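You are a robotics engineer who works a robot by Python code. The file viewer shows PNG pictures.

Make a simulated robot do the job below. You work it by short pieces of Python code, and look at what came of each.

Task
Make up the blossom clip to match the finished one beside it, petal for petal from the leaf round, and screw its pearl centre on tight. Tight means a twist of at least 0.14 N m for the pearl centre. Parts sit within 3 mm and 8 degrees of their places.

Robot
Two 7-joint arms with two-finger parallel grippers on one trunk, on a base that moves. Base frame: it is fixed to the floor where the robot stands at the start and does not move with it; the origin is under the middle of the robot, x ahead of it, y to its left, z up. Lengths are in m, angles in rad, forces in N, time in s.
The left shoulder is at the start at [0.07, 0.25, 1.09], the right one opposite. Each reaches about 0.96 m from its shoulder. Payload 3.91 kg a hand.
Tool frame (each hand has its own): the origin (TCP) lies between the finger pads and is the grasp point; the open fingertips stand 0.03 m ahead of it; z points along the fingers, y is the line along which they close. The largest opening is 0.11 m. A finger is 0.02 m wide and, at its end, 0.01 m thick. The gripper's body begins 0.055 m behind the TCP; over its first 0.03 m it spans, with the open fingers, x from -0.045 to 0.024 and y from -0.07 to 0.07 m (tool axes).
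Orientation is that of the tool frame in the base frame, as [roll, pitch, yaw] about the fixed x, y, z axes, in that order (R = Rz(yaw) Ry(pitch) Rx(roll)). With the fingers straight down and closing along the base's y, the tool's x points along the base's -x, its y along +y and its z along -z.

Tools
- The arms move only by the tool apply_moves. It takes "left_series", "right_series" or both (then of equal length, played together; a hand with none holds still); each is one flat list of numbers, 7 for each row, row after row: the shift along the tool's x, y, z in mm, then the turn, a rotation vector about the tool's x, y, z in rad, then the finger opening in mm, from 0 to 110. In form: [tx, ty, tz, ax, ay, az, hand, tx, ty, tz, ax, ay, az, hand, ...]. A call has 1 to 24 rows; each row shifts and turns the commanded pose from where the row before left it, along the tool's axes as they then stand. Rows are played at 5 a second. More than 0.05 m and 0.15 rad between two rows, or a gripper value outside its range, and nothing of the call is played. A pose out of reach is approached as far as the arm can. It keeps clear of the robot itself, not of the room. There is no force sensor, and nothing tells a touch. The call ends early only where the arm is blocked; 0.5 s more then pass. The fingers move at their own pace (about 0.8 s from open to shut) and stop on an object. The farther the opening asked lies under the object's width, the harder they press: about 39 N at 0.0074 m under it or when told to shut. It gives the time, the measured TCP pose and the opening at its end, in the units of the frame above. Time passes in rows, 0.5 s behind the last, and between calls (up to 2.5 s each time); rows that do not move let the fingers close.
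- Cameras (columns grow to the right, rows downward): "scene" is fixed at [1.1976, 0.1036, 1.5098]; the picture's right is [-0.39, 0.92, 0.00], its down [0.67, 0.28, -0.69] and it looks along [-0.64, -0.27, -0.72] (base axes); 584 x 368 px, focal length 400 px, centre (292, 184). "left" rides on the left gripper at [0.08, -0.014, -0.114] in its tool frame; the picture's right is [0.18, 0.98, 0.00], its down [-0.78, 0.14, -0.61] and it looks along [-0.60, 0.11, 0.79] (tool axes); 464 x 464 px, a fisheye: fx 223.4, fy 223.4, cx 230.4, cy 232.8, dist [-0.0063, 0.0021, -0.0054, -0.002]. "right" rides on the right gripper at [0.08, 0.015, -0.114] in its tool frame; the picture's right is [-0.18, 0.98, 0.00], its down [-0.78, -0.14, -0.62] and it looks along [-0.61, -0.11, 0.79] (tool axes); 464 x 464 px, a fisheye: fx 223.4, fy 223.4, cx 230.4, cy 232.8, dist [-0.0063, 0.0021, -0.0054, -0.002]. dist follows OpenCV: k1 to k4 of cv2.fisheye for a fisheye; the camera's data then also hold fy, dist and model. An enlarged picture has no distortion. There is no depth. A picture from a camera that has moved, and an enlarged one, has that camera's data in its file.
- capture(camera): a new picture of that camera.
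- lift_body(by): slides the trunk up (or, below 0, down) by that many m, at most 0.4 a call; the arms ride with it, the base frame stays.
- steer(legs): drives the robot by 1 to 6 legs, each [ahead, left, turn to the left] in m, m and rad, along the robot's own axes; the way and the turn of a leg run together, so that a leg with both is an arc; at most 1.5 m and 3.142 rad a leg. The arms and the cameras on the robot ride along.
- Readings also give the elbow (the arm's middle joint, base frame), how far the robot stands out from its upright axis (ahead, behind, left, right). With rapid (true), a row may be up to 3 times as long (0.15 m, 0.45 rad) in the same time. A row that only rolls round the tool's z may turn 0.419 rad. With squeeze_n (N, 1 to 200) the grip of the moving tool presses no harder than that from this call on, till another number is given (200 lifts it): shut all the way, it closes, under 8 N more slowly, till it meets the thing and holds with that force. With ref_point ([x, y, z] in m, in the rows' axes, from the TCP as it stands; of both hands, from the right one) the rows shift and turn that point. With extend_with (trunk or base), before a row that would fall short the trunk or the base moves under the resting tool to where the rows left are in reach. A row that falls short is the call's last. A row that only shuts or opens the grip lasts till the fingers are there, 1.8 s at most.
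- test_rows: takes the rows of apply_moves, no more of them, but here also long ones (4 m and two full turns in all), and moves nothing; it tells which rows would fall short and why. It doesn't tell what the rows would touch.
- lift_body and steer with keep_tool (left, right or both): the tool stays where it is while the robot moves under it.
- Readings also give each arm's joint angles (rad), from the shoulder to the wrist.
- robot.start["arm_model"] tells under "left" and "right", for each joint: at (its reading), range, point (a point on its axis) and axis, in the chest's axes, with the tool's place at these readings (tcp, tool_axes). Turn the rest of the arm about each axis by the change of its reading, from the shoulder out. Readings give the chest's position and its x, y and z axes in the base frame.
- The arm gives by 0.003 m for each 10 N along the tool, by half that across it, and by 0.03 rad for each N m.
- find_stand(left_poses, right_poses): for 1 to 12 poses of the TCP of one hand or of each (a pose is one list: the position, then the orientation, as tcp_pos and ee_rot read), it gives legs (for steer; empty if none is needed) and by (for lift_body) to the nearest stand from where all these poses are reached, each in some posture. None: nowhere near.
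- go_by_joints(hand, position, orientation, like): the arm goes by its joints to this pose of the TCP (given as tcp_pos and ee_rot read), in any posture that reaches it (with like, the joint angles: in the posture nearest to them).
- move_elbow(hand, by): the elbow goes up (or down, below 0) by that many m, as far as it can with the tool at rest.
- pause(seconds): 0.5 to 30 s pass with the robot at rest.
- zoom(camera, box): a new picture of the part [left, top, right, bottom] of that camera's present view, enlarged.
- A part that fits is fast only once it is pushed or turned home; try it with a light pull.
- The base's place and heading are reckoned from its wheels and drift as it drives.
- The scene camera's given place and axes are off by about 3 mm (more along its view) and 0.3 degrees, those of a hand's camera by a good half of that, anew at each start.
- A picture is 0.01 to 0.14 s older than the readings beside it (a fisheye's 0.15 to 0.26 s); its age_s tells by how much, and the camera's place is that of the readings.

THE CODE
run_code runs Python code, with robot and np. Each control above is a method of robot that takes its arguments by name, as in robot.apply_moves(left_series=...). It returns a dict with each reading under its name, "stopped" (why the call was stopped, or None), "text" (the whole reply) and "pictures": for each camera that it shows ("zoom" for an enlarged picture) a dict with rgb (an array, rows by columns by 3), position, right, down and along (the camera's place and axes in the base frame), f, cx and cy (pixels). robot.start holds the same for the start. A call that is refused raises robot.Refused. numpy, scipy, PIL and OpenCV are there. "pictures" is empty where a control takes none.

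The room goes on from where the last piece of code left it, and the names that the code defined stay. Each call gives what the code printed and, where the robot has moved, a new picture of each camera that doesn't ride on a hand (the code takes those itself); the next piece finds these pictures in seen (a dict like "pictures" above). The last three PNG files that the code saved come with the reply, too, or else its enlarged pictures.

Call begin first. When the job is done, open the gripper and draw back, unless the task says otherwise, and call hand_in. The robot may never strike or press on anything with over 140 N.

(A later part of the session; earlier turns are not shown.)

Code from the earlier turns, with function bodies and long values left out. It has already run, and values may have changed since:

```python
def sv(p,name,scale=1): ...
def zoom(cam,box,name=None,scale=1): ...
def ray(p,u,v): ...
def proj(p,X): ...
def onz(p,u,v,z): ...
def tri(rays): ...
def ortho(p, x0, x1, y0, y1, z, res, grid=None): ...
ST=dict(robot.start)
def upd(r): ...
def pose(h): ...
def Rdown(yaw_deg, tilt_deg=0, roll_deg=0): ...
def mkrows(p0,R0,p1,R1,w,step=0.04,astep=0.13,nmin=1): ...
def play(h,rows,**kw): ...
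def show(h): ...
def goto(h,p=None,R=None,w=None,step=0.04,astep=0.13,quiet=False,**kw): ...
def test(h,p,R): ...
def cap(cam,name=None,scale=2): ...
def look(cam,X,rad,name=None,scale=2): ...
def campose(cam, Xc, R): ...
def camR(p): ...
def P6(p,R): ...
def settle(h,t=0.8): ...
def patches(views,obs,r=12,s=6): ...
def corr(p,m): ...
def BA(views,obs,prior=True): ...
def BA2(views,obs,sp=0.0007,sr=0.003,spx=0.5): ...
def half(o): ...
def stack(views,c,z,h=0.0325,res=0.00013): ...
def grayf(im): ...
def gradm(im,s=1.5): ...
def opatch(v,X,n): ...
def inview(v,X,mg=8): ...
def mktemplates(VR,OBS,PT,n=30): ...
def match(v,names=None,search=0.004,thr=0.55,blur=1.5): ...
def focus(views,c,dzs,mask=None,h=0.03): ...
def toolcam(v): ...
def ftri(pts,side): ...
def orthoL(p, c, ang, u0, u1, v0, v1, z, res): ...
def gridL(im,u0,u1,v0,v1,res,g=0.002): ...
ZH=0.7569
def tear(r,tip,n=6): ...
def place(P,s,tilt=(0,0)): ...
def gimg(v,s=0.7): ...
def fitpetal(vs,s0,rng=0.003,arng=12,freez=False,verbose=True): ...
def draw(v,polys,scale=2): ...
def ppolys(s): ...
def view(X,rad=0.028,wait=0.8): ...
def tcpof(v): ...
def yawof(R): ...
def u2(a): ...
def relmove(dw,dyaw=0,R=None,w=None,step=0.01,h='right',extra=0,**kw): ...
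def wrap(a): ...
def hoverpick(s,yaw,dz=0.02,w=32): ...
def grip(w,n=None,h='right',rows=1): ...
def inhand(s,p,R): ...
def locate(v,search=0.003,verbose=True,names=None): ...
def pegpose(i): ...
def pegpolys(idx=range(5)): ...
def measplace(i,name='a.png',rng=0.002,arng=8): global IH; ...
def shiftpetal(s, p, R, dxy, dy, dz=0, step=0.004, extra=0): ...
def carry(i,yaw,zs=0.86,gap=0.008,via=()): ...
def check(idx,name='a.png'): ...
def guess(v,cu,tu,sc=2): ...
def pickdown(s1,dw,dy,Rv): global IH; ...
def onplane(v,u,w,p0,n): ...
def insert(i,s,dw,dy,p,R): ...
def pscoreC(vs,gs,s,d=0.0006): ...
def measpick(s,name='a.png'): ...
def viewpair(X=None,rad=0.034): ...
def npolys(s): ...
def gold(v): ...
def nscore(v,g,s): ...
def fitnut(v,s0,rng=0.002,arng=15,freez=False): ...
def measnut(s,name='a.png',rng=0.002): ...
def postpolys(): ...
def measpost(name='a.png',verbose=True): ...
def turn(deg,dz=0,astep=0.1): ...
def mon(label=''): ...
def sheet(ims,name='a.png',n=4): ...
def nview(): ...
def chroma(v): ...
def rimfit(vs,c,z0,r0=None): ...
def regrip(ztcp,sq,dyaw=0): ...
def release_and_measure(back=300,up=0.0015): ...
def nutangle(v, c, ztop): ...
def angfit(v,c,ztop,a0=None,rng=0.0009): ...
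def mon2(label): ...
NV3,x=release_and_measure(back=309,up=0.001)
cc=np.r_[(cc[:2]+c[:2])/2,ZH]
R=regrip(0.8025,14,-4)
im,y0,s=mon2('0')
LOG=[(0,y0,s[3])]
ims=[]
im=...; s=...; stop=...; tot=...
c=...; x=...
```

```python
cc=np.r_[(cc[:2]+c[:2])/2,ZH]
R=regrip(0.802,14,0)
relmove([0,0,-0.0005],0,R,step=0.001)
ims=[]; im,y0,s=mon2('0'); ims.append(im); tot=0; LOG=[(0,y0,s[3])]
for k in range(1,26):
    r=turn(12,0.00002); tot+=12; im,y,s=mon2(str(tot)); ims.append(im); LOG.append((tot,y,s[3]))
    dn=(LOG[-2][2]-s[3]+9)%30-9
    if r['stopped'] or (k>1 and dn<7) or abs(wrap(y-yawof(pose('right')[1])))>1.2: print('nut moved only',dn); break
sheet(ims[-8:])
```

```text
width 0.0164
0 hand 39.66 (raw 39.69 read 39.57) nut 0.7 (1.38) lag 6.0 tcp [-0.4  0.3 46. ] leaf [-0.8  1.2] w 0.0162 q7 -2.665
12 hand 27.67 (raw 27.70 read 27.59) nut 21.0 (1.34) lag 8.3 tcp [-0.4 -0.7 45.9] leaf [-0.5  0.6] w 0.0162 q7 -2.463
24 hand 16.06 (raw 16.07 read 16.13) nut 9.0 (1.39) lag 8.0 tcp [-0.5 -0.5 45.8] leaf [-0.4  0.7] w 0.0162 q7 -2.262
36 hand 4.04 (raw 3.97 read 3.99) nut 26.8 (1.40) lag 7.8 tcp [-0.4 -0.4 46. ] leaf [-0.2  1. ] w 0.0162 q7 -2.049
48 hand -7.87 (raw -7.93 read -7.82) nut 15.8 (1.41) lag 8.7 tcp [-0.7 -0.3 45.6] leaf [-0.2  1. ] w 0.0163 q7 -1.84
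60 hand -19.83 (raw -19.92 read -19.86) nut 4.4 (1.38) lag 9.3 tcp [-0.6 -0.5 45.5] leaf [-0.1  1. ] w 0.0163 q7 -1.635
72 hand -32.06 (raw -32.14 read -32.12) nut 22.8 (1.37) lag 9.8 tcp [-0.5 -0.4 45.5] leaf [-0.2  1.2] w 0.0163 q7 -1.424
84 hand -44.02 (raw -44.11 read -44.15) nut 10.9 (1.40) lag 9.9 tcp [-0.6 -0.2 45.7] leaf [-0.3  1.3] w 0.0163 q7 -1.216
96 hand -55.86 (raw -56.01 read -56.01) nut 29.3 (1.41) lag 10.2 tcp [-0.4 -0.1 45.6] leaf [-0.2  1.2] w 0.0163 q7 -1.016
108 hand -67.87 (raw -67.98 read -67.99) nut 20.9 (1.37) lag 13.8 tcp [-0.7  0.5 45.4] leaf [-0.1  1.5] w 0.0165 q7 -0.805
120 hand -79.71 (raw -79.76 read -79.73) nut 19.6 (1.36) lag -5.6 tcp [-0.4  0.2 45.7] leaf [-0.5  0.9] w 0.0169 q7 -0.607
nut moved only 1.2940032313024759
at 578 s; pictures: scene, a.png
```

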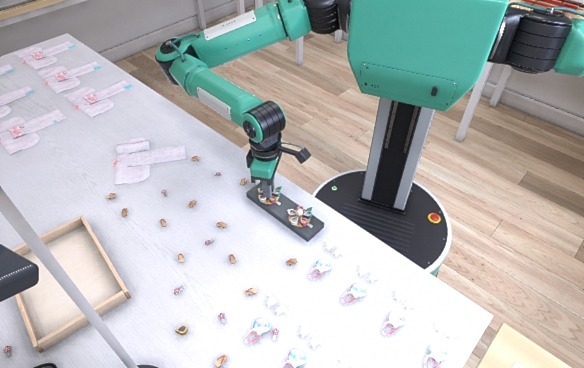

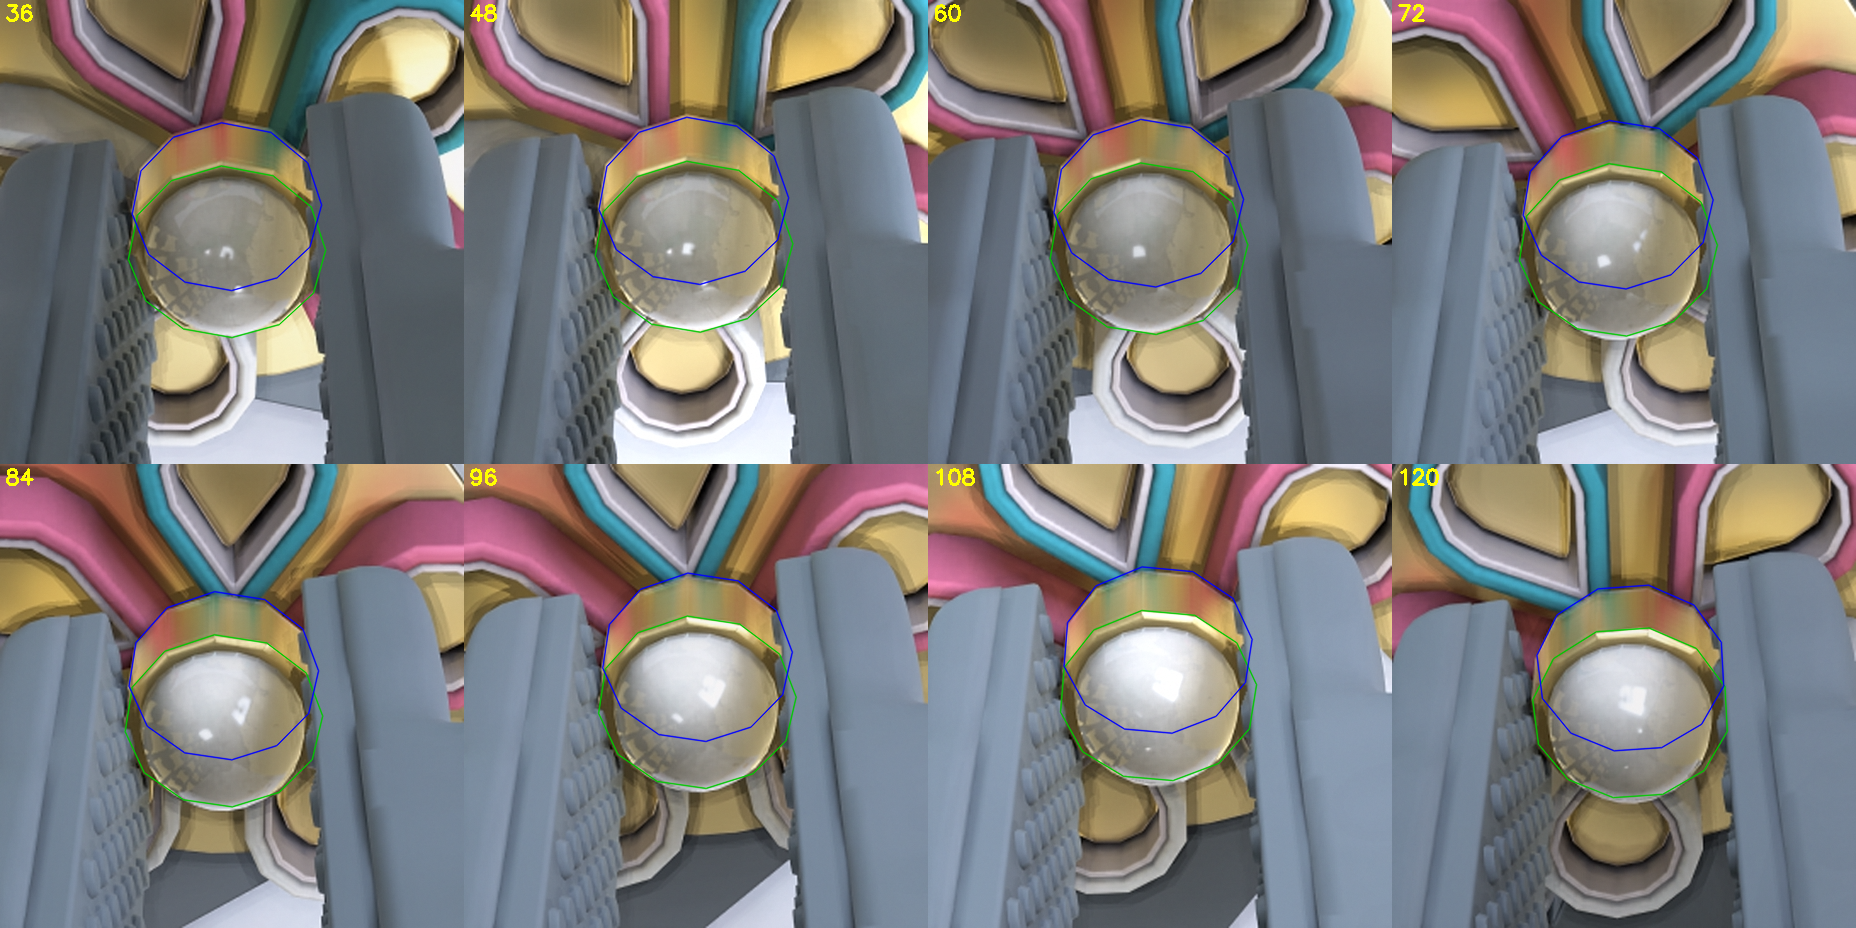

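```python
def hz():
    v=nview(); p,R=tcpof(v)
    s,sc=angfit(v,cc,ZH+0.0215,rng=0.0012)
    q=R.inv().apply(s[:3]-p)
    return v,p,R,s,q
grip(22); settle('right',0.5)
p,R=pose('right'); relmove([0,0,0.0012],0,R,extra=1)
v,p,R,s,q=hz(); print('open',np.round((p-cc)*1000,1),'nut',s[3],'hand',yawof(R))
grip(0,14); settle('right',0.5)
v,p0,R,s,q0=hz(); print('shut',np.round((p0-cc)*1000,1),'nut %.1f'%s[3],'nut in hand',np.round(q0*1000,2),ST['right_width'])
pushed=0; ims=[v['rgb']]
for k in range(7):
    relmove([0,0,-0.001],0,R,step=0.001,extra=1); pushed+=1
    v,p,R,s,q=hz(); ims.append(v['rgb'])
    print('pushed',pushed,'tcp',np.round((p-cc)*1000,1),'read z %.1f'%((pose('right')[0][2]-ZH)*1000),'nut %.1f'%s[3],'nut in hand',np.round(q*1000,2))
    if p0[2]-p[2]>0.002 or p[2]-ZH<0.0442: break
relmove([0,0,0.001*pushed-(p0[2]-p[2])],0,R,step=0.001,extra=1)
v,p,R,s,q=hz(); print('unloaded',np.round((p-cc)*1000,1),'nut %.1f'%s[3],'nut in hand',np.round(q*1000,2))
sheet(ims)
```

```text
width 0.0219
open [-0.1  0.2 47.1] nut 19.945359449742615 hand -80.2113243445204
width 0.0172
shut [-0.2  0.1 47.3] nut 20.4 nut in hand [-0.37  0.26 25.81] 0.0172
pushed 1 tcp [-0.3  0.1 47.3] read z 47.1 nut 20.4 nut in hand [-0.39  0.32 25.82]
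pushed 2 tcp [-0.1  0.4 47.1] read z 46.9 nut 20.5 nut in hand [-0.31  0.27 25.59]
pushed 3 tcp [-0.1  0.5 47. ] read z 46.9 nut 20.4 nut in hand [-0.31  0.32 25.46]
pushed 4 tcp [-0.   0.4 46.3] read z 46.3 nut 20.5 nut in hand [-0.27  0.36 24.81]
pushed 5 tcp [-0.4  0.6 44.9] read z 43.8 nut 20.3 nut in hand [-0.37  0.39 23.41]
unloaded [-0.1  0.3 45.1] nut 20.4 nut in hand [-0.46  0.31 23.57]
at 591 s; pictures: scene, a.png
```

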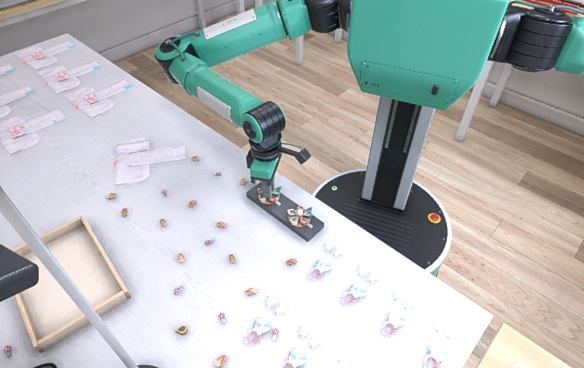

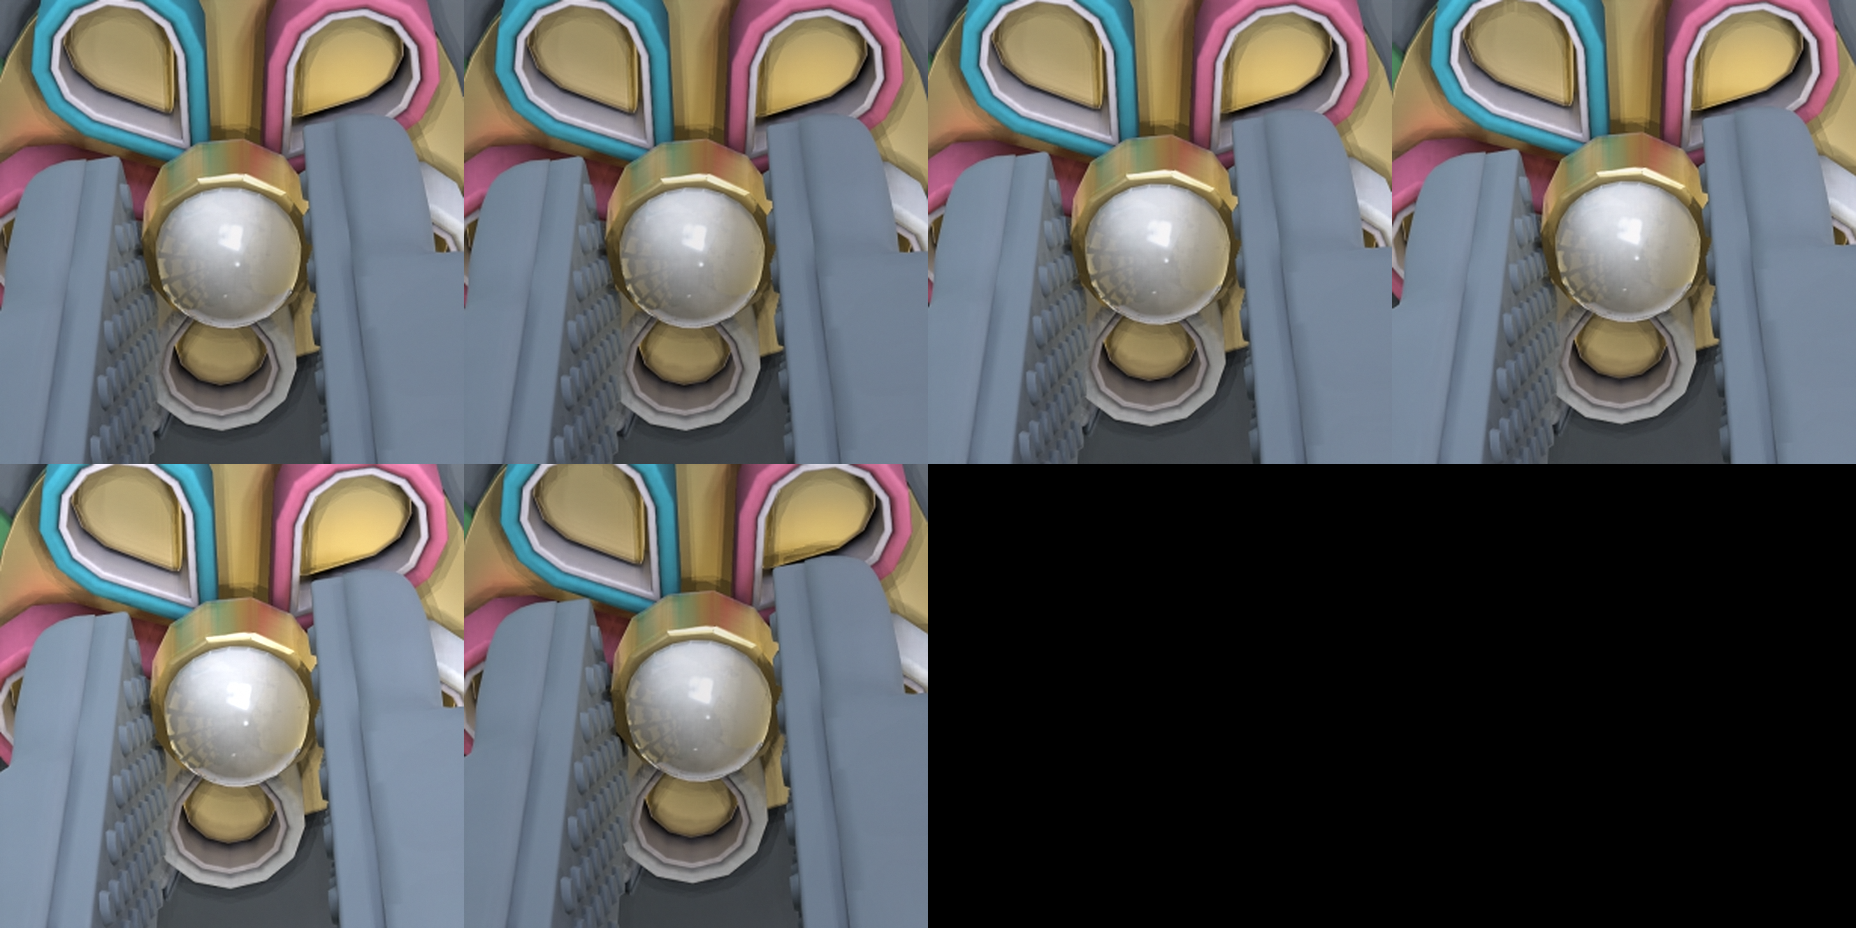

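```python
def tighten(sq,steps,deg=4):
    global cmd
    grip(0,sq); settle('right',0.6)
    ims=[]; out=[]
    for k in range(steps+1):
        if k:
            r=turn(deg,0,astep=0.035); cmd-=deg
            if r['stopped']: break
        im,y,s=mon2('%dN %d'%(sq,k*deg)); ims.append(im); out.append((wrap(y-cmd),s[3]))
        if abs(wrap(y-yawof(pose('right')[1])))>1.2: print('holder turned?'); break
    print('wrist lag deg',np.round([o[0] for o in out],2),'\nnut',np.round([o[1] for o in out],1))
    return ims,out
grip(22); settle('right',0.5)
v=nview(); p,R=tcpof(v); relmove(np.r_[cc[:2],0.802]-p,0,R,step=0.001,extra=1)
# free-running reference for the wrist's lag, fingers open
turn(-40); cmd=None; ref=[]
for k in range(9):
    turn(4,0,astep=0.035); v=nview(); y=yawof(tcpof(v)[1])
    cmd=y if cmd is None else cmd-4
    ref.append(wrap(y-cmd))
print('free lag',np.round(ref,2),np.mean(ref)); REF=np.mean(ref); print('tcp',(tcpof(v)[0]-cc)*1000)
ims,o24=tighten(24,9)
sheet(ims[-8:])
```

```text
width 0.0222
free lag [ 0.   -0.11  0.09 -0.01 -0.04 -0.09  0.16 -0.18  0.05] -0.014821549477848825
tcp [-1.2833 -1.3337 45.3228]
width 0.0164
24N 0 hand -76.06 (raw -76.14 read -76.18) nut 20.5 (1.38) lag -8.4 tcp [-0.9 -1.  45.3] leaf [-1.1  0.4] w 0.0164 q7 -0.674
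24N 4 hand -79.96 (raw -80.03 read -80.13) nut 16.1 (1.39) lag -9.0 tcp [-0.5 -1.  45.3] leaf [-0.4  1. ] w 0.0164 q7 -0.606
24N 8 hand -83.76 (raw -83.81 read -83.97) nut 14.9 (1.32) lag -6.3 tcp [-0.4 -1.2 45.2] leaf [-0.4  0.8] w 0.0165 q7 -0.543
24N 12 hand -88.08 (raw -88.07 read -88.10) nut 14.3 (1.31) lag -2.6 tcp [-0.5 -1.  44.5] leaf [-0.3  1.1] w 0.0168 q7 -0.468
24N 16 hand -91.92 (raw -91.92 read -92.05) nut 13.9 (1.30) lag 0.8 tcp [-0.5 -0.4 45.3] leaf [-0.5  1. ] w 0.0168 q7 -0.394
24N 20 hand -95.95 (raw -95.96 read -95.89) nut 13.0 (1.30) lag 3.9 tcp [-0.5 -0.6 44.8] leaf [-0.4  1. ] w 0.0167 q7 -0.328
24N 24 hand -100.15 (raw -100.04 read -100.07) nut 13.5 (1.34) lag 8.6 tcp [-0.4 -1.  45.4] leaf [-0.8  0.5] w 0.0166 q7 -0.258
24N 28 hand -103.81 (raw -103.99 read -103.97) nut 14.3 (1.35) lag 13.1 tcp [-1.  -0.8 45.5] leaf [-1.3 -0.1] w 0.0165 q7 -0.187
24N 32 hand -108.25 (raw -108.32 read -108.38) nut 14.3 (1.37) lag -12.4 tcp [-0.4 -0.7 45.8] leaf [-0.8 -0.1] w 0.0159 q7 -0.113
24N 36 hand -111.94 (raw -111.93 read -112.05) nut 14.0 (1.36) lag -9.1 tcp [-0.  -0.9 45.5] leaf [-0.4  0.4] w 0.016 q7 -0.051
wrist lag deg [ 0.02  0.13  0.33  0.01  0.17  0.13 -0.06  0.27 -0.17  0.15] 
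nut [20.5 16.1 14.9 14.3 13.9 13.  13.5 14.3 14.3 14. ]
at 625 s; pictures: scene, a.png
```

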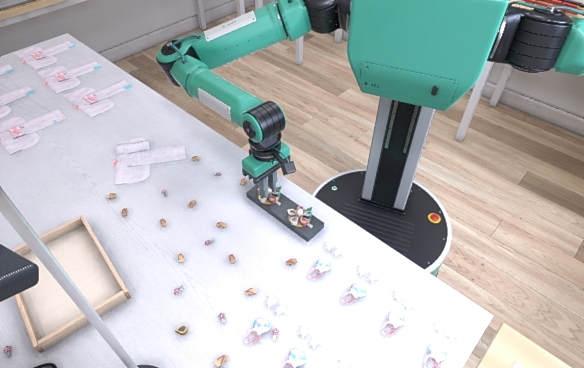

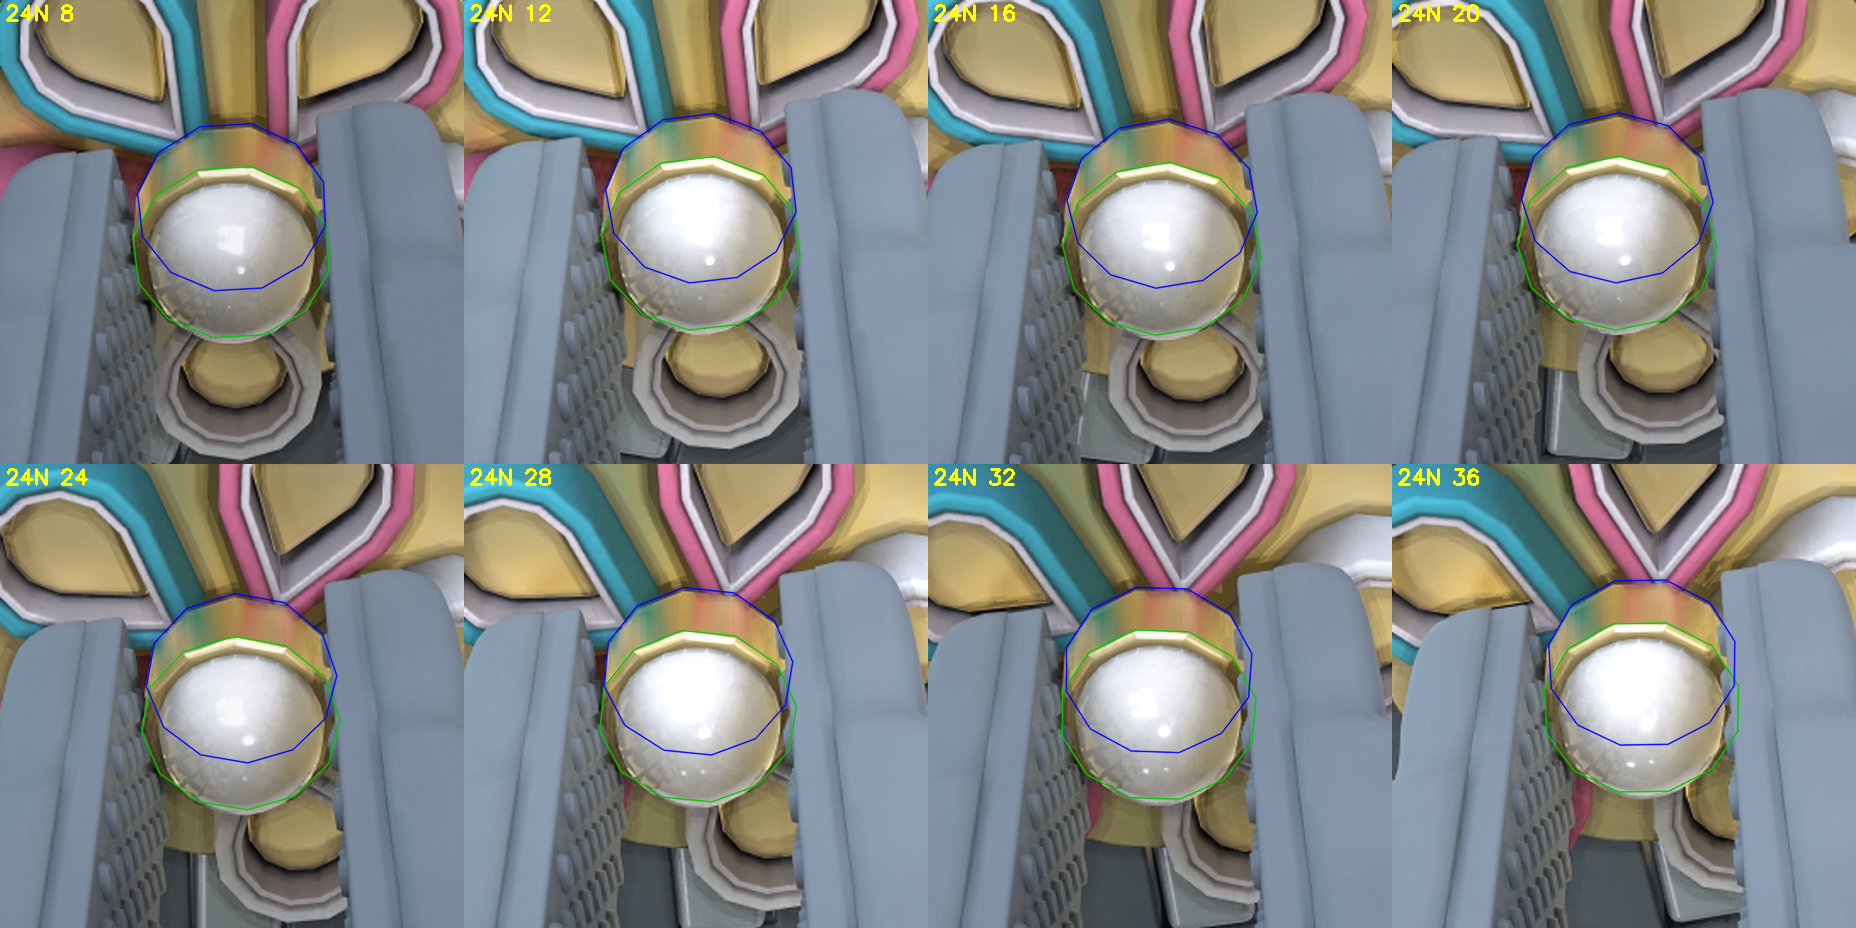

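```python
ims,o39=tighten(200,14)
sheet(ims[-8:])
```

```text
width 0.0156
200N 0 hand -111.83 (raw -111.92 read -112.10) nut 13.7 (1.37) lag -9.5 tcp [ 0.2 -1.3 46.1] leaf [-0.8 -0.4] w 0.0156 q7 -0.054
200N 4 hand -115.73 (raw -115.78 read -115.83) nut 10.9 (1.37) lag -8.4 tcp [-0.4 -0.7 45.2] leaf [-0.4  1. ] w 0.0156 q7 0.014
200N 8 hand -120.03 (raw -120.16 read -120.24) nut 7.5 (1.35) lag -7.5 tcp [-0.4 -0.9 45.4] leaf [-0.6  0.7] w 0.0156 q7 0.086
200N 12 hand -123.98 (raw -124.05 read -124.02) nut 4.3 (1.35) lag -6.7 tcp [-0.1 -0.8 45.5] leaf [-0.8  0.6] w 0.0156 q7 0.152
200N 16 hand -127.86 (raw -127.88 read -128.09) nut 0.2 (1.33) lag -7.0 tcp [-0.5 -0.6 45.5] leaf [-0.8  1. ] w 0.0156 q7 0.223
200N 20 hand -132.07 (raw -132.18 read -132.27) nut 25.7 (1.33) lag -7.3 tcp [-0.5 -0.8 45.4] leaf [-0.8  0.9] w 0.0156 q7 0.291
200N 24 hand -135.82 (raw -135.88 read -135.88) nut 22.3 (1.32) lag -6.9 tcp [-0.8 -0.8 45.4] leaf [-0.8  0.8] w 0.0156 q7 0.358
200N 28 hand -139.91 (raw -140.06 read -140.01) nut 17.8 (1.29) lag -7.2 tcp [-0.9 -0.5 45.2] leaf None w 0.0156 q7 0.429
200N 32 hand -144.07 (raw -144.13 read -144.08) nut 13.3 (1.24) lag -7.6 tcp [-0.5 -0.1 45.4] leaf None w 0.0156 q7 0.501
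200N 36 hand -147.65 (raw -147.73 read -147.69) nut 10.1 (1.24) lag -7.3 tcp [-0.4 -0.2 45.3] leaf None w 0.0156 q7 0.56
200N 40 hand -151.87 (raw -151.96 read -152.04) nut 6.4 (1.23) lag -6.8 tcp [-0.5 -0.  45.3] leaf None w 0.0156 q7 0.635
200N 44 hand -155.99 (raw -155.98 read -155.94) nut 2.4 (1.23) lag -6.6 tcp [-0.2 -0.3 45.6] leaf None w 0.0156 q7 0.703
200N 48 hand -159.97 (raw -159.99 read -160.18) nut 27.9 (1.22) lag -7.2 tcp [-0.6 -0.6 45.9] leaf None w 0.0156 q7 0.771
200N 52 hand -163.71 (raw -163.77 read -163.79) nut 24.5 (1.24) lag -6.7 tcp [-0.6 -0.9 45.3] leaf None w 0.0156 q7 0.833
200N 56 hand -167.74 (raw -167.85 read -167.80) nut 20.4 (1.24) lag -6.8 tcp [-0.6 -0.6 45.3] leaf None w 0.0156 q7 0.906
wrist lag deg [0.26 0.36 0.06 0.11 0.23 0.02 0.26 0.18 0.01 0.43 0.22 0.1  0.12 0.37 0.35] 
nut [13.7 10.9  7.5  4.3  0.2 25.7 22.3 17.8 13.3 10.1  6.4  2.4 27.9 24.5 20.4]
at 649 s; pictures: scene, a.png
```

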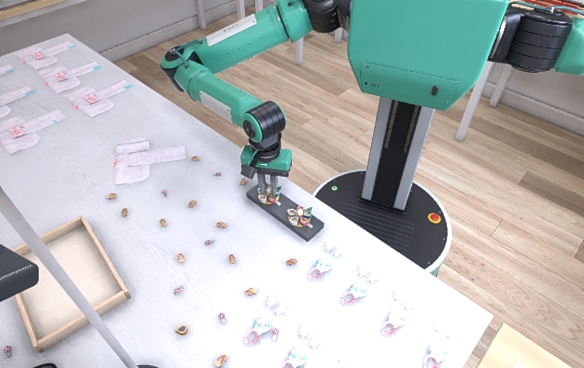

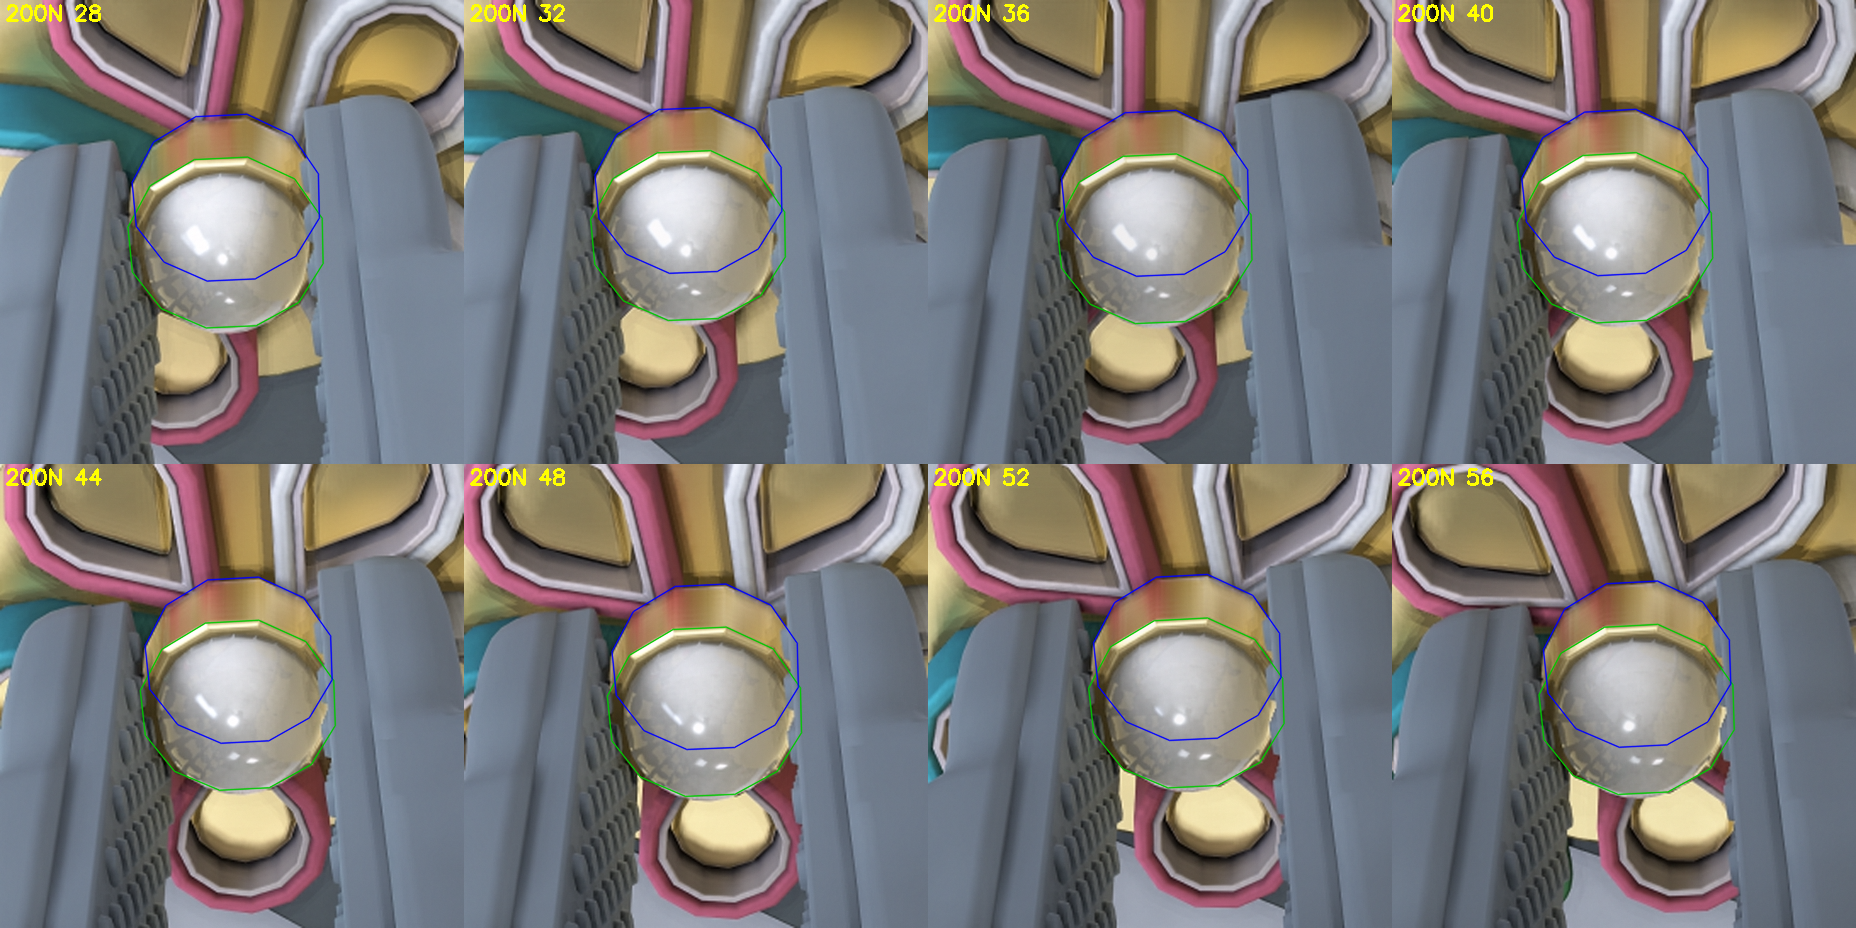

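```python
ims,oa=tighten(14,2,3)
grip(22); settle('right',0.3); turn(-10); turn(4); cmd+=6
ims2,ob=tighten(24,3,3)
sheet(ims+ims2)
```

```text
width 0.0164
14N 0 hand -167.91 (raw -168.02 read -168.03) nut 20.7 (1.24) lag -6.4 tcp [-0.3 -0.7 45.2] leaf None w 0.0164 q7 0.906
14N 3 hand -170.78 (raw -170.91 read -170.83) nut 20.6 (1.25) lag -3.6 tcp [-0.  -0.5 45.6] leaf None w 0.0165 q7 0.956
14N 6 hand -173.69 (raw -173.83 read -173.87) nut 19.1 (1.26) lag -2.2 tcp [ 0.3 -0.6 45.4] leaf None w 0.0161 q7 1.005
wrist lag deg [0.18 0.31 0.4 ] 
nut [20.7 20.6 19.1]
width 0.0217
Traceback (most recent call last):
  File "code88", line 3, in <module>
    grip(22); settle('right',0.3); turn(-10); turn(4); cmd+=6
              ~~~~~~^^^^^^^^^^^^^
  File "code16", line 10, in settle
    upd(robot.pause(seconds=t))
        ~~~~~~~~~~~^^^^^^^^^^^
Refused: 0.3 is not a number from 0.5 to 30
at 656 s; pictures: scene, 1665_zoom.png, 1669_zoom.png, 1671_zoom.png
```

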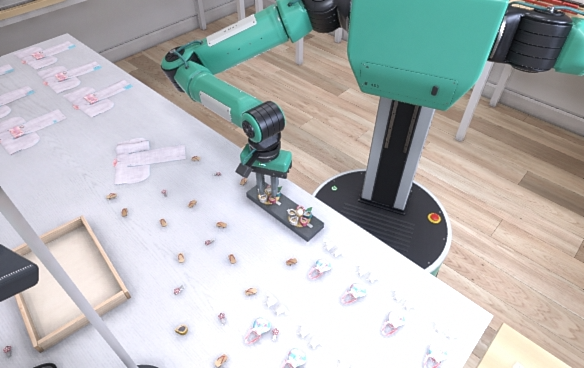

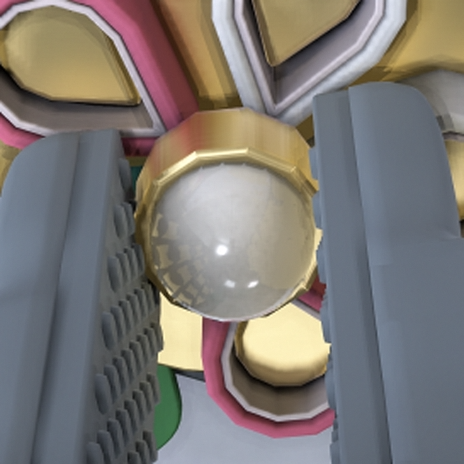

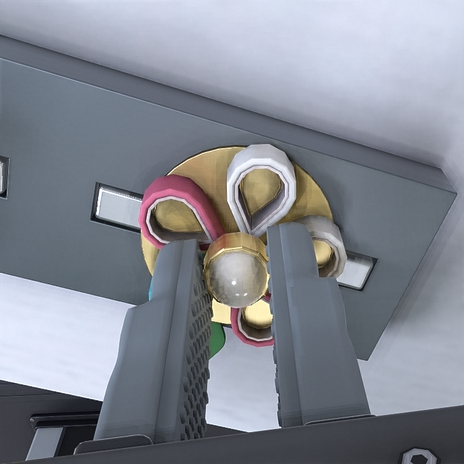

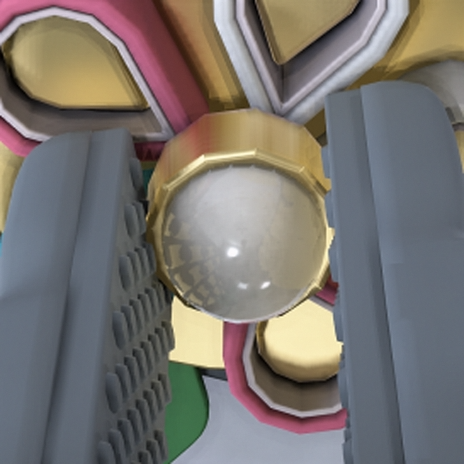

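```python
settle('right',0.5); turn(-12); turn(4); cmd+=8
ims,oa=tighten(14,6,4)
grip(22); settle('right',0.5)
back=24-((oa[0][1]-oa[-1][1]+5)%30-5); print('back',back)
turn(-back-4); turn(4); cmd+=back
ims2,ob=tighten(24,6,4)
sheet(ims[-4:]+ims2[-4:])
```

```text
width 0.0162
14N 0 hand -166.26 (raw -166.33 read -166.36) nut 19.4 (1.24) lag -9.4 tcp [-0.2 -0.9 45.3] leaf None w 0.0162 q7 0.881
14N 4 hand -169.93 (raw -169.97 read -169.92) nut 18.9 (1.22) lag -6.2 tcp [-0.4 -0.4 45.5] leaf None w 0.0163 q7 0.948
14N 8 hand -173.73 (raw -173.73 read -173.87) nut 18.8 (1.25) lag -2.5 tcp [-0.3 -0.6 45.3] leaf None w 0.0169 q7 1.011
14N 12 hand -178.05 (raw -178.08 read -178.05) nut 18.4 (1.25) lag 1.5 tcp [-0.1 -0.3 45.3] leaf None w 0.0168 q7 1.086
14N 16 hand 178.06 (raw 178.03 read 178.11) nut 17.6 (1.23) lag 4.5 tcp [-0.5 -0.  45.5] leaf None w 0.0171 q7 1.154
14N 20 hand 174.16 (raw 174.08 read 174.10) nut 17.0 (1.28) lag 7.9 tcp [-0.2 -0.5 45.7] leaf [-1.4  1.1] w 0.0171 q7 1.218
14N 24 hand 170.08 (raw 170.01 read 170.03) nut 16.6 (1.22) lag 11.5 tcp [-0.2 -0.2 45.3] leaf [-0.5  1. ] w 0.017 q7 1.29
wrist lag deg [-0.17  0.16  0.36  0.04  0.15  0.25  0.17] 
nut [19.4 18.9 18.8 18.4 17.6 17.  16.6]
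width 0.0218
back 21.21926962365659
width 0.0158
24N 0 hand -168.66 (raw -168.76 read -168.83) nut 17.5 (1.22) lag -8.8 tcp [ 0.6  0.2 46.5] leaf None w 0.0158 q7 0.923
24N 4 hand -172.62 (raw -172.72 read -172.72) nut 16.8 (1.27) lag -5.5 tcp [ 0.5 -0.4 46.4] leaf None w 0.0158 q7 0.988
24N 8 hand -176.79 (raw -176.86 read -176.91) nut 14.8 (1.29) lag -3.4 tcp [ 0.2 -0.1 46.3] leaf None w 0.0161 q7 1.063
24N 12 hand 179.57 (raw 179.48 read 179.48) nut 13.1 (1.29) lag -1.4 tcp [ 0.   0.  46.3] leaf None w 0.0162 q7 1.126
24N 16 hand 175.39 (raw 175.31 read 175.19) nut 11.6 (1.27) lag 1.2 tcp [-0.2  0.1 46.3] leaf [-0.1  1.1] w 0.0164 q7 1.201
24N 20 hand 171.23 (raw 171.12 read 171.06) nut 10.6 (1.25) lag 4.4 tcp [ 0.1 -0.3 46.2] leaf [-0.5  1.2] w 0.0165 q7 1.265
24N 24 hand 167.42 (raw 167.25 read 167.45) nut 9.8 (1.19) lag 7.4 tcp [ 0.3 -0.5 45.9] leaf [-0.5  1. ] w 0.0166 q7 1.33
wrist lag deg [0.21 0.25 0.08 0.44 0.25 0.1  0.29] 
nut [17.5 16.8 14.8 13.1 11.6 10.6  9.8]
at 684 s; pictures: scene, a.png
```

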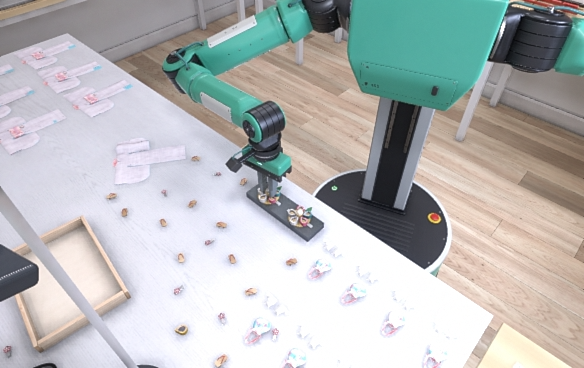

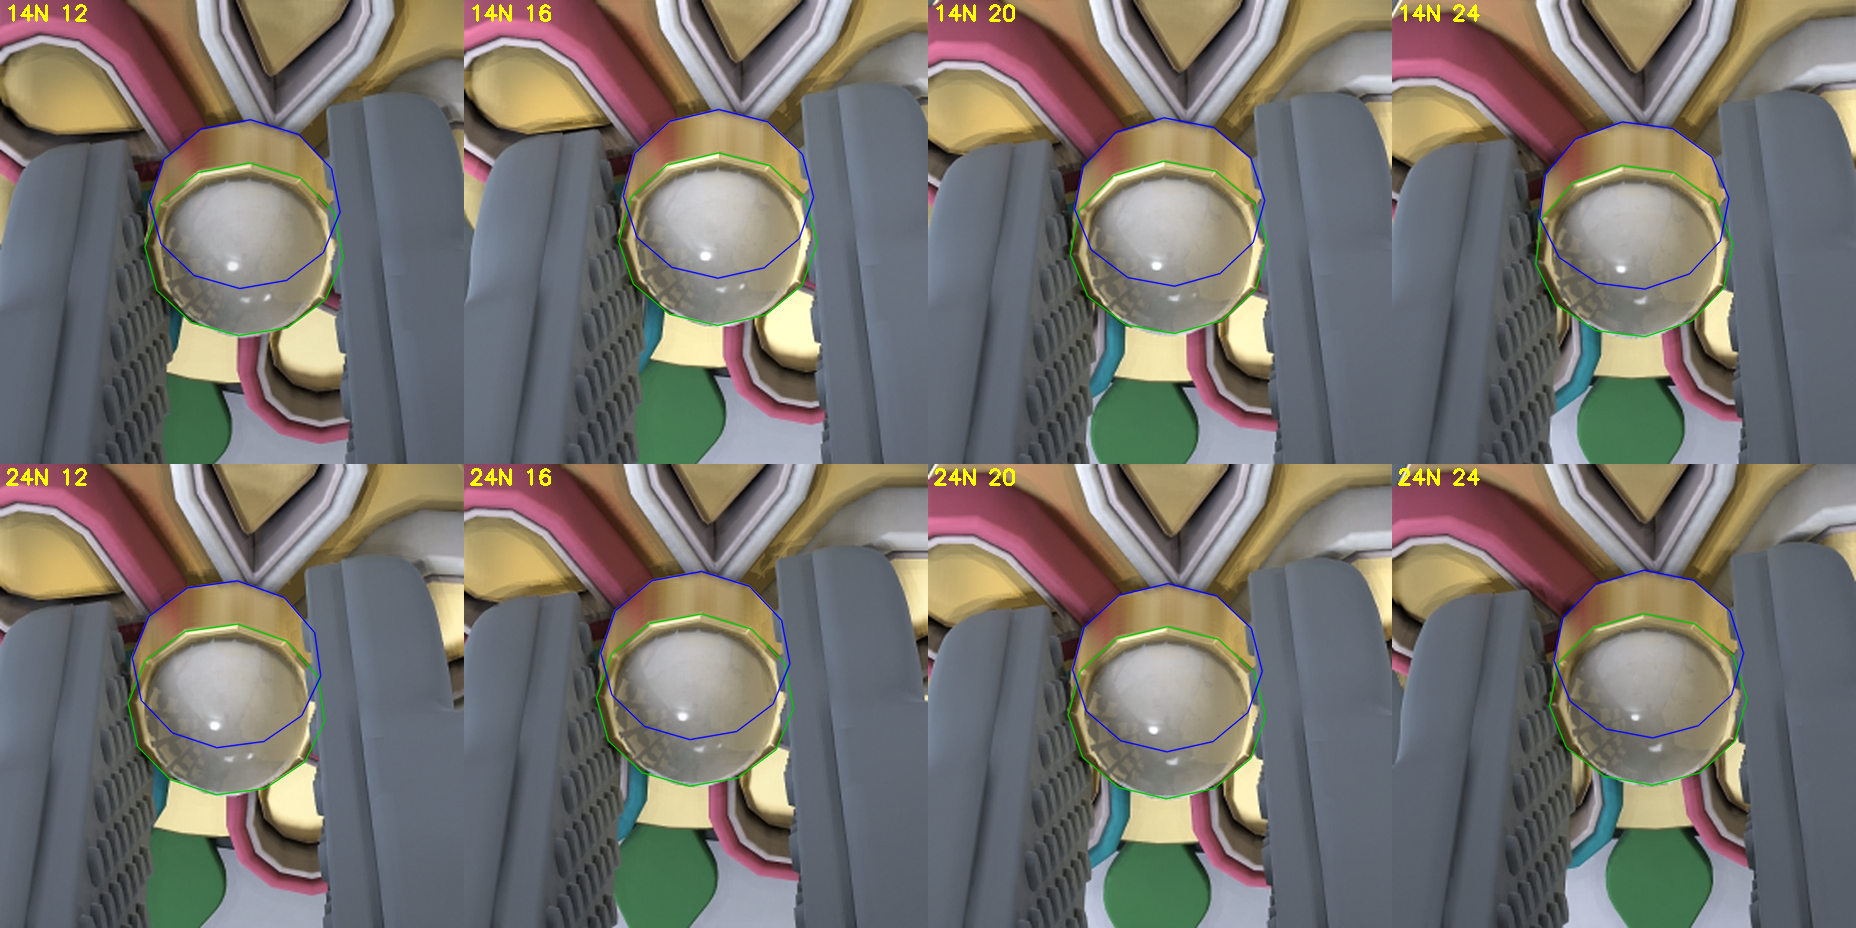

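```python
grip(22); settle('right',0.5)
turn(-20); turn(4); cmd+=16
v=nview(); p,R=tcpof(v); relmove(np.r_[cc[:2],0.8017]-p,0,R,step=0.001,extra=1)
grip(0,200); settle('right',0.6)
ims=[]; out=[]; adv=0
for k in range(0,25):
    if k:
        r=turn(6,0,astep=0.04); cmd-=6
        if r['stopped']: break
    im,y,s=mon2('39N %d'%(6*k)); ims.append(im); out.append((wrap(y-cmd),s[3]))
    if abs(wrap(y-yawof(pose('right')[1])))>1.2: print('holder turned?'); break
    if k:
        dn=(out[-2][1]-s[3]+9)%30-9; adv+=dn
        if 6*k-adv>16: print('slipping; advance',adv); break
    if ST['right_joint angles'][6]>2.8: print('end of stroke; advance',adv); break
print(np.round([o[0] for o in out],2))
sheet(ims[-8:])
```

```text
width 0.0218
width 0.0155
39N 0 hand -176.90 (raw -176.94 read -176.96) nut 10.8 (1.27) lag -7.3 tcp [ 0.6  0.2 44.7] leaf None w 0.0155 q7 1.068
39N 6 hand 177.46 (raw 177.42 read 177.25) nut 6.7 (1.26) lag -5.8 tcp [ 0.8 -0.  44.9] leaf None w 0.0155 q7 1.164
39N 12 hand 171.37 (raw 171.29 read 171.18) nut 0.4 (1.25) lag -6.0 tcp [ 0.8  0.2 44.9] leaf [-0.5  1.4] w 0.0155 q7 1.269
39N 18 hand 165.37 (raw 165.25 read 165.33) nut 24.8 (1.21) lag -5.6 tcp [ 0.5 -0.  44.5] leaf [-0.1  1.5] w 0.0155 q7 1.37
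39N 24 hand 159.69 (raw 159.37 read 159.26) nut 19.0 (1.15) lag -5.7 tcp [ 0.4  0.  44.4] leaf [0.2 1.4] w 0.0157 q7 1.473
39N 30 hand 153.74 (raw 153.48 read 153.30) nut 13.0 (1.15) lag -5.8 tcp [ 0.3  0.  44.3] leaf None w 0.0157 q7 1.576
39N 36 hand 147.80 (raw 147.53 read 147.40) nut 7.0 (1.22) lag -5.8 tcp [ 0.4 -0.1 44.3] leaf None w 0.0157 q7 1.677
39N 42 hand 141.75 (raw 141.44 read 141.33) nut 1.2 (1.25) lag -5.6 tcp [ 0.4 -0.1 44.6] leaf None w 0.0157 q7 1.782
39N 48 hand 135.60 (raw 135.27 read 135.20) nut 26.0 (1.27) lag -4.6 tcp [ 0.4 -0.1 44.4] leaf None w 0.0157 q7 1.883
39N 54 hand 129.88 (raw 129.25 read 129.24) nut 19.4 (1.23) lag -5.4 tcp [ 0.4 -0.1 45.1] leaf None w 0.0157 q7 1.99
39N 60 hand 124.80 (raw 123.38 read 123.28) nut 16.1 (1.21) lag -3.7 tcp [-0.9 -0.1 44.7] leaf None w 0.0157 q7 2.089
holder turned?
[-0.03  0.33  0.24  0.24  0.56  0.61  0.67  0.62  0.47  0.75  1.67]
at 708 s; pictures: scene, a.png
```

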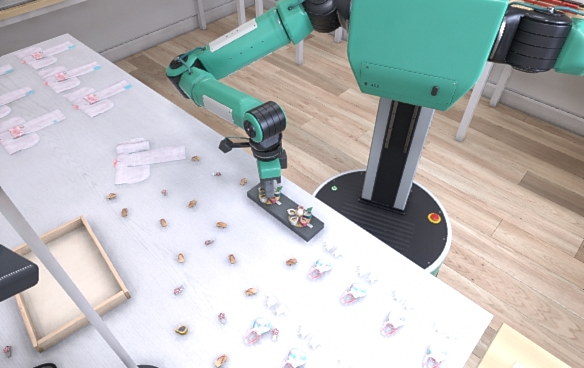

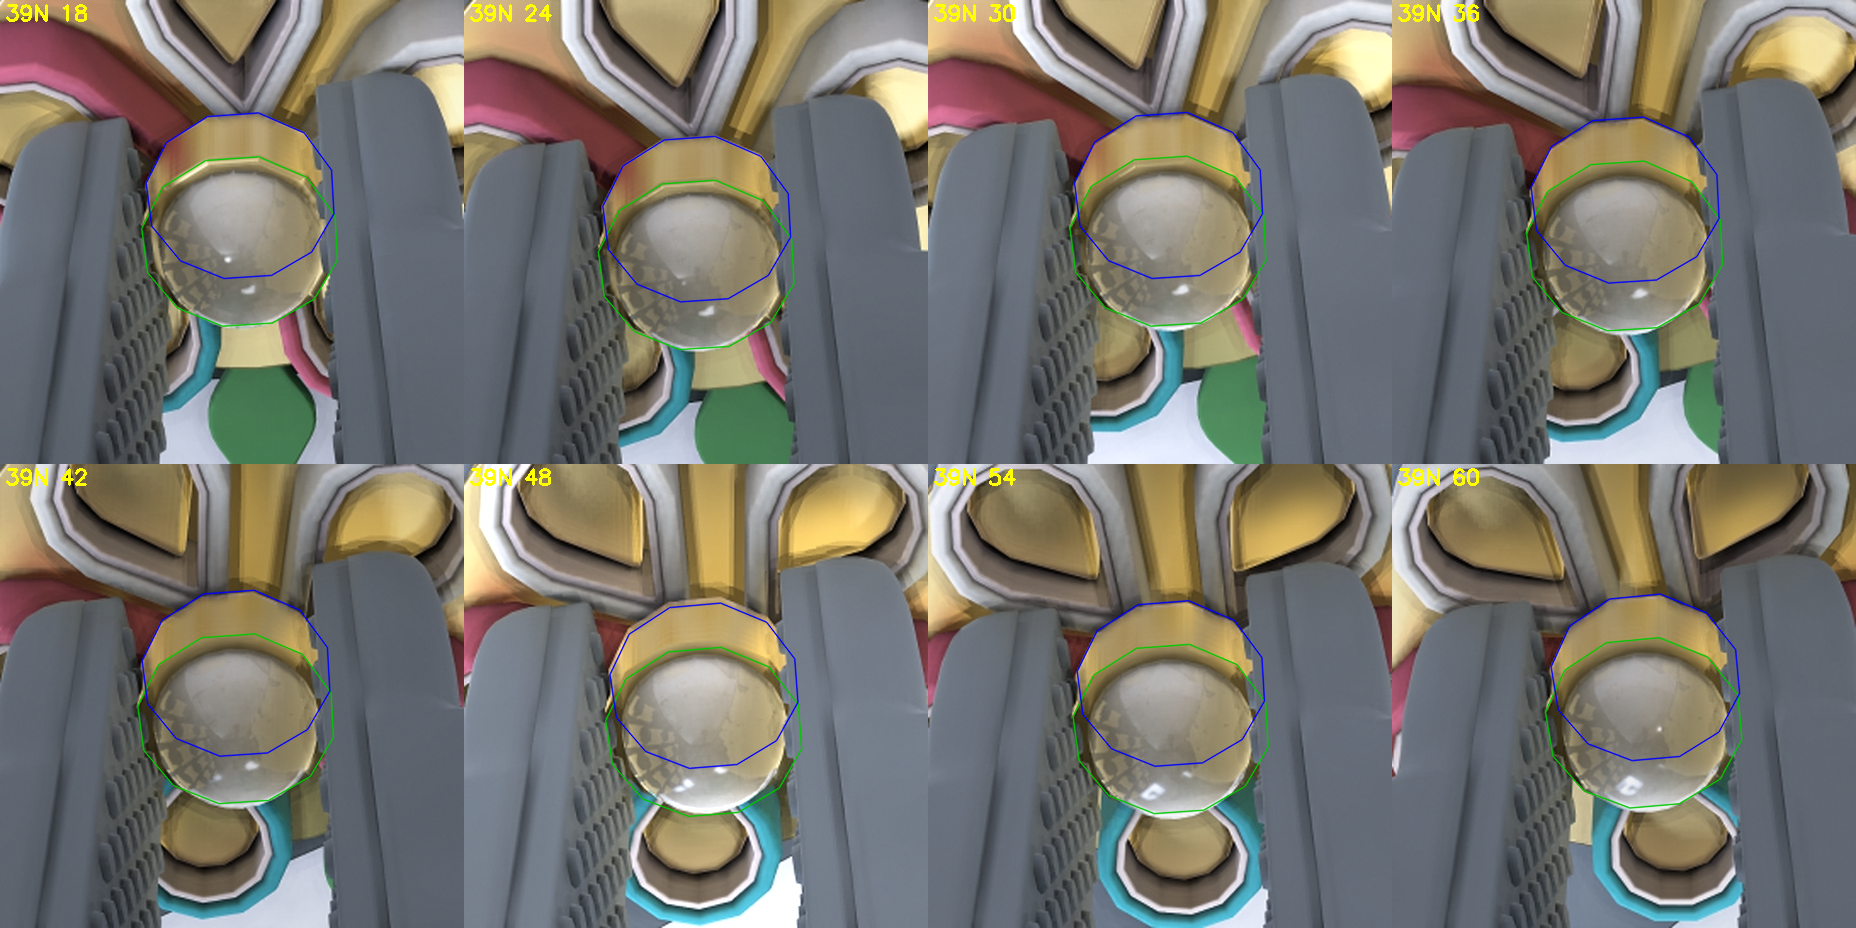

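```python
show('right'); show('left')
a=robot.capture(camera='right')['pictures']['right']
from PIL import Image
Image.fromarray(a['rgb']).resize((928,928)).save('r.png')
z=robot.zoom(camera='scene',box=[215,130,375,270])['pictures']['zoom']
Image.fromarray(z['rgb']).save('s.png')
b=robot.capture(camera='scene')['pictures']['scene']
Image.fromarray(b['rgb']).resize((1168,736)).save('sc.png')
```

```text
right t 708.0 pos [ 0.5888 -0.2116  0.8022] yaw 123.28 z [ 0.0012 -0.0028 -1.    ] w 0.0157 q [ 0.85  0.91 -1.01  2.17 -1.95  1.77  2.09]
left t 708.0 pos [0.5004 0.5524 1.0483] yaw -0.15 z [-0.004   0.0006 -1.    ] w 0.1102 q [ 1.78  1.68 -1.33  2.08  1.78 -1.97  0.44]
at 708 s; pictures: r.png, s.png, sc.png
```

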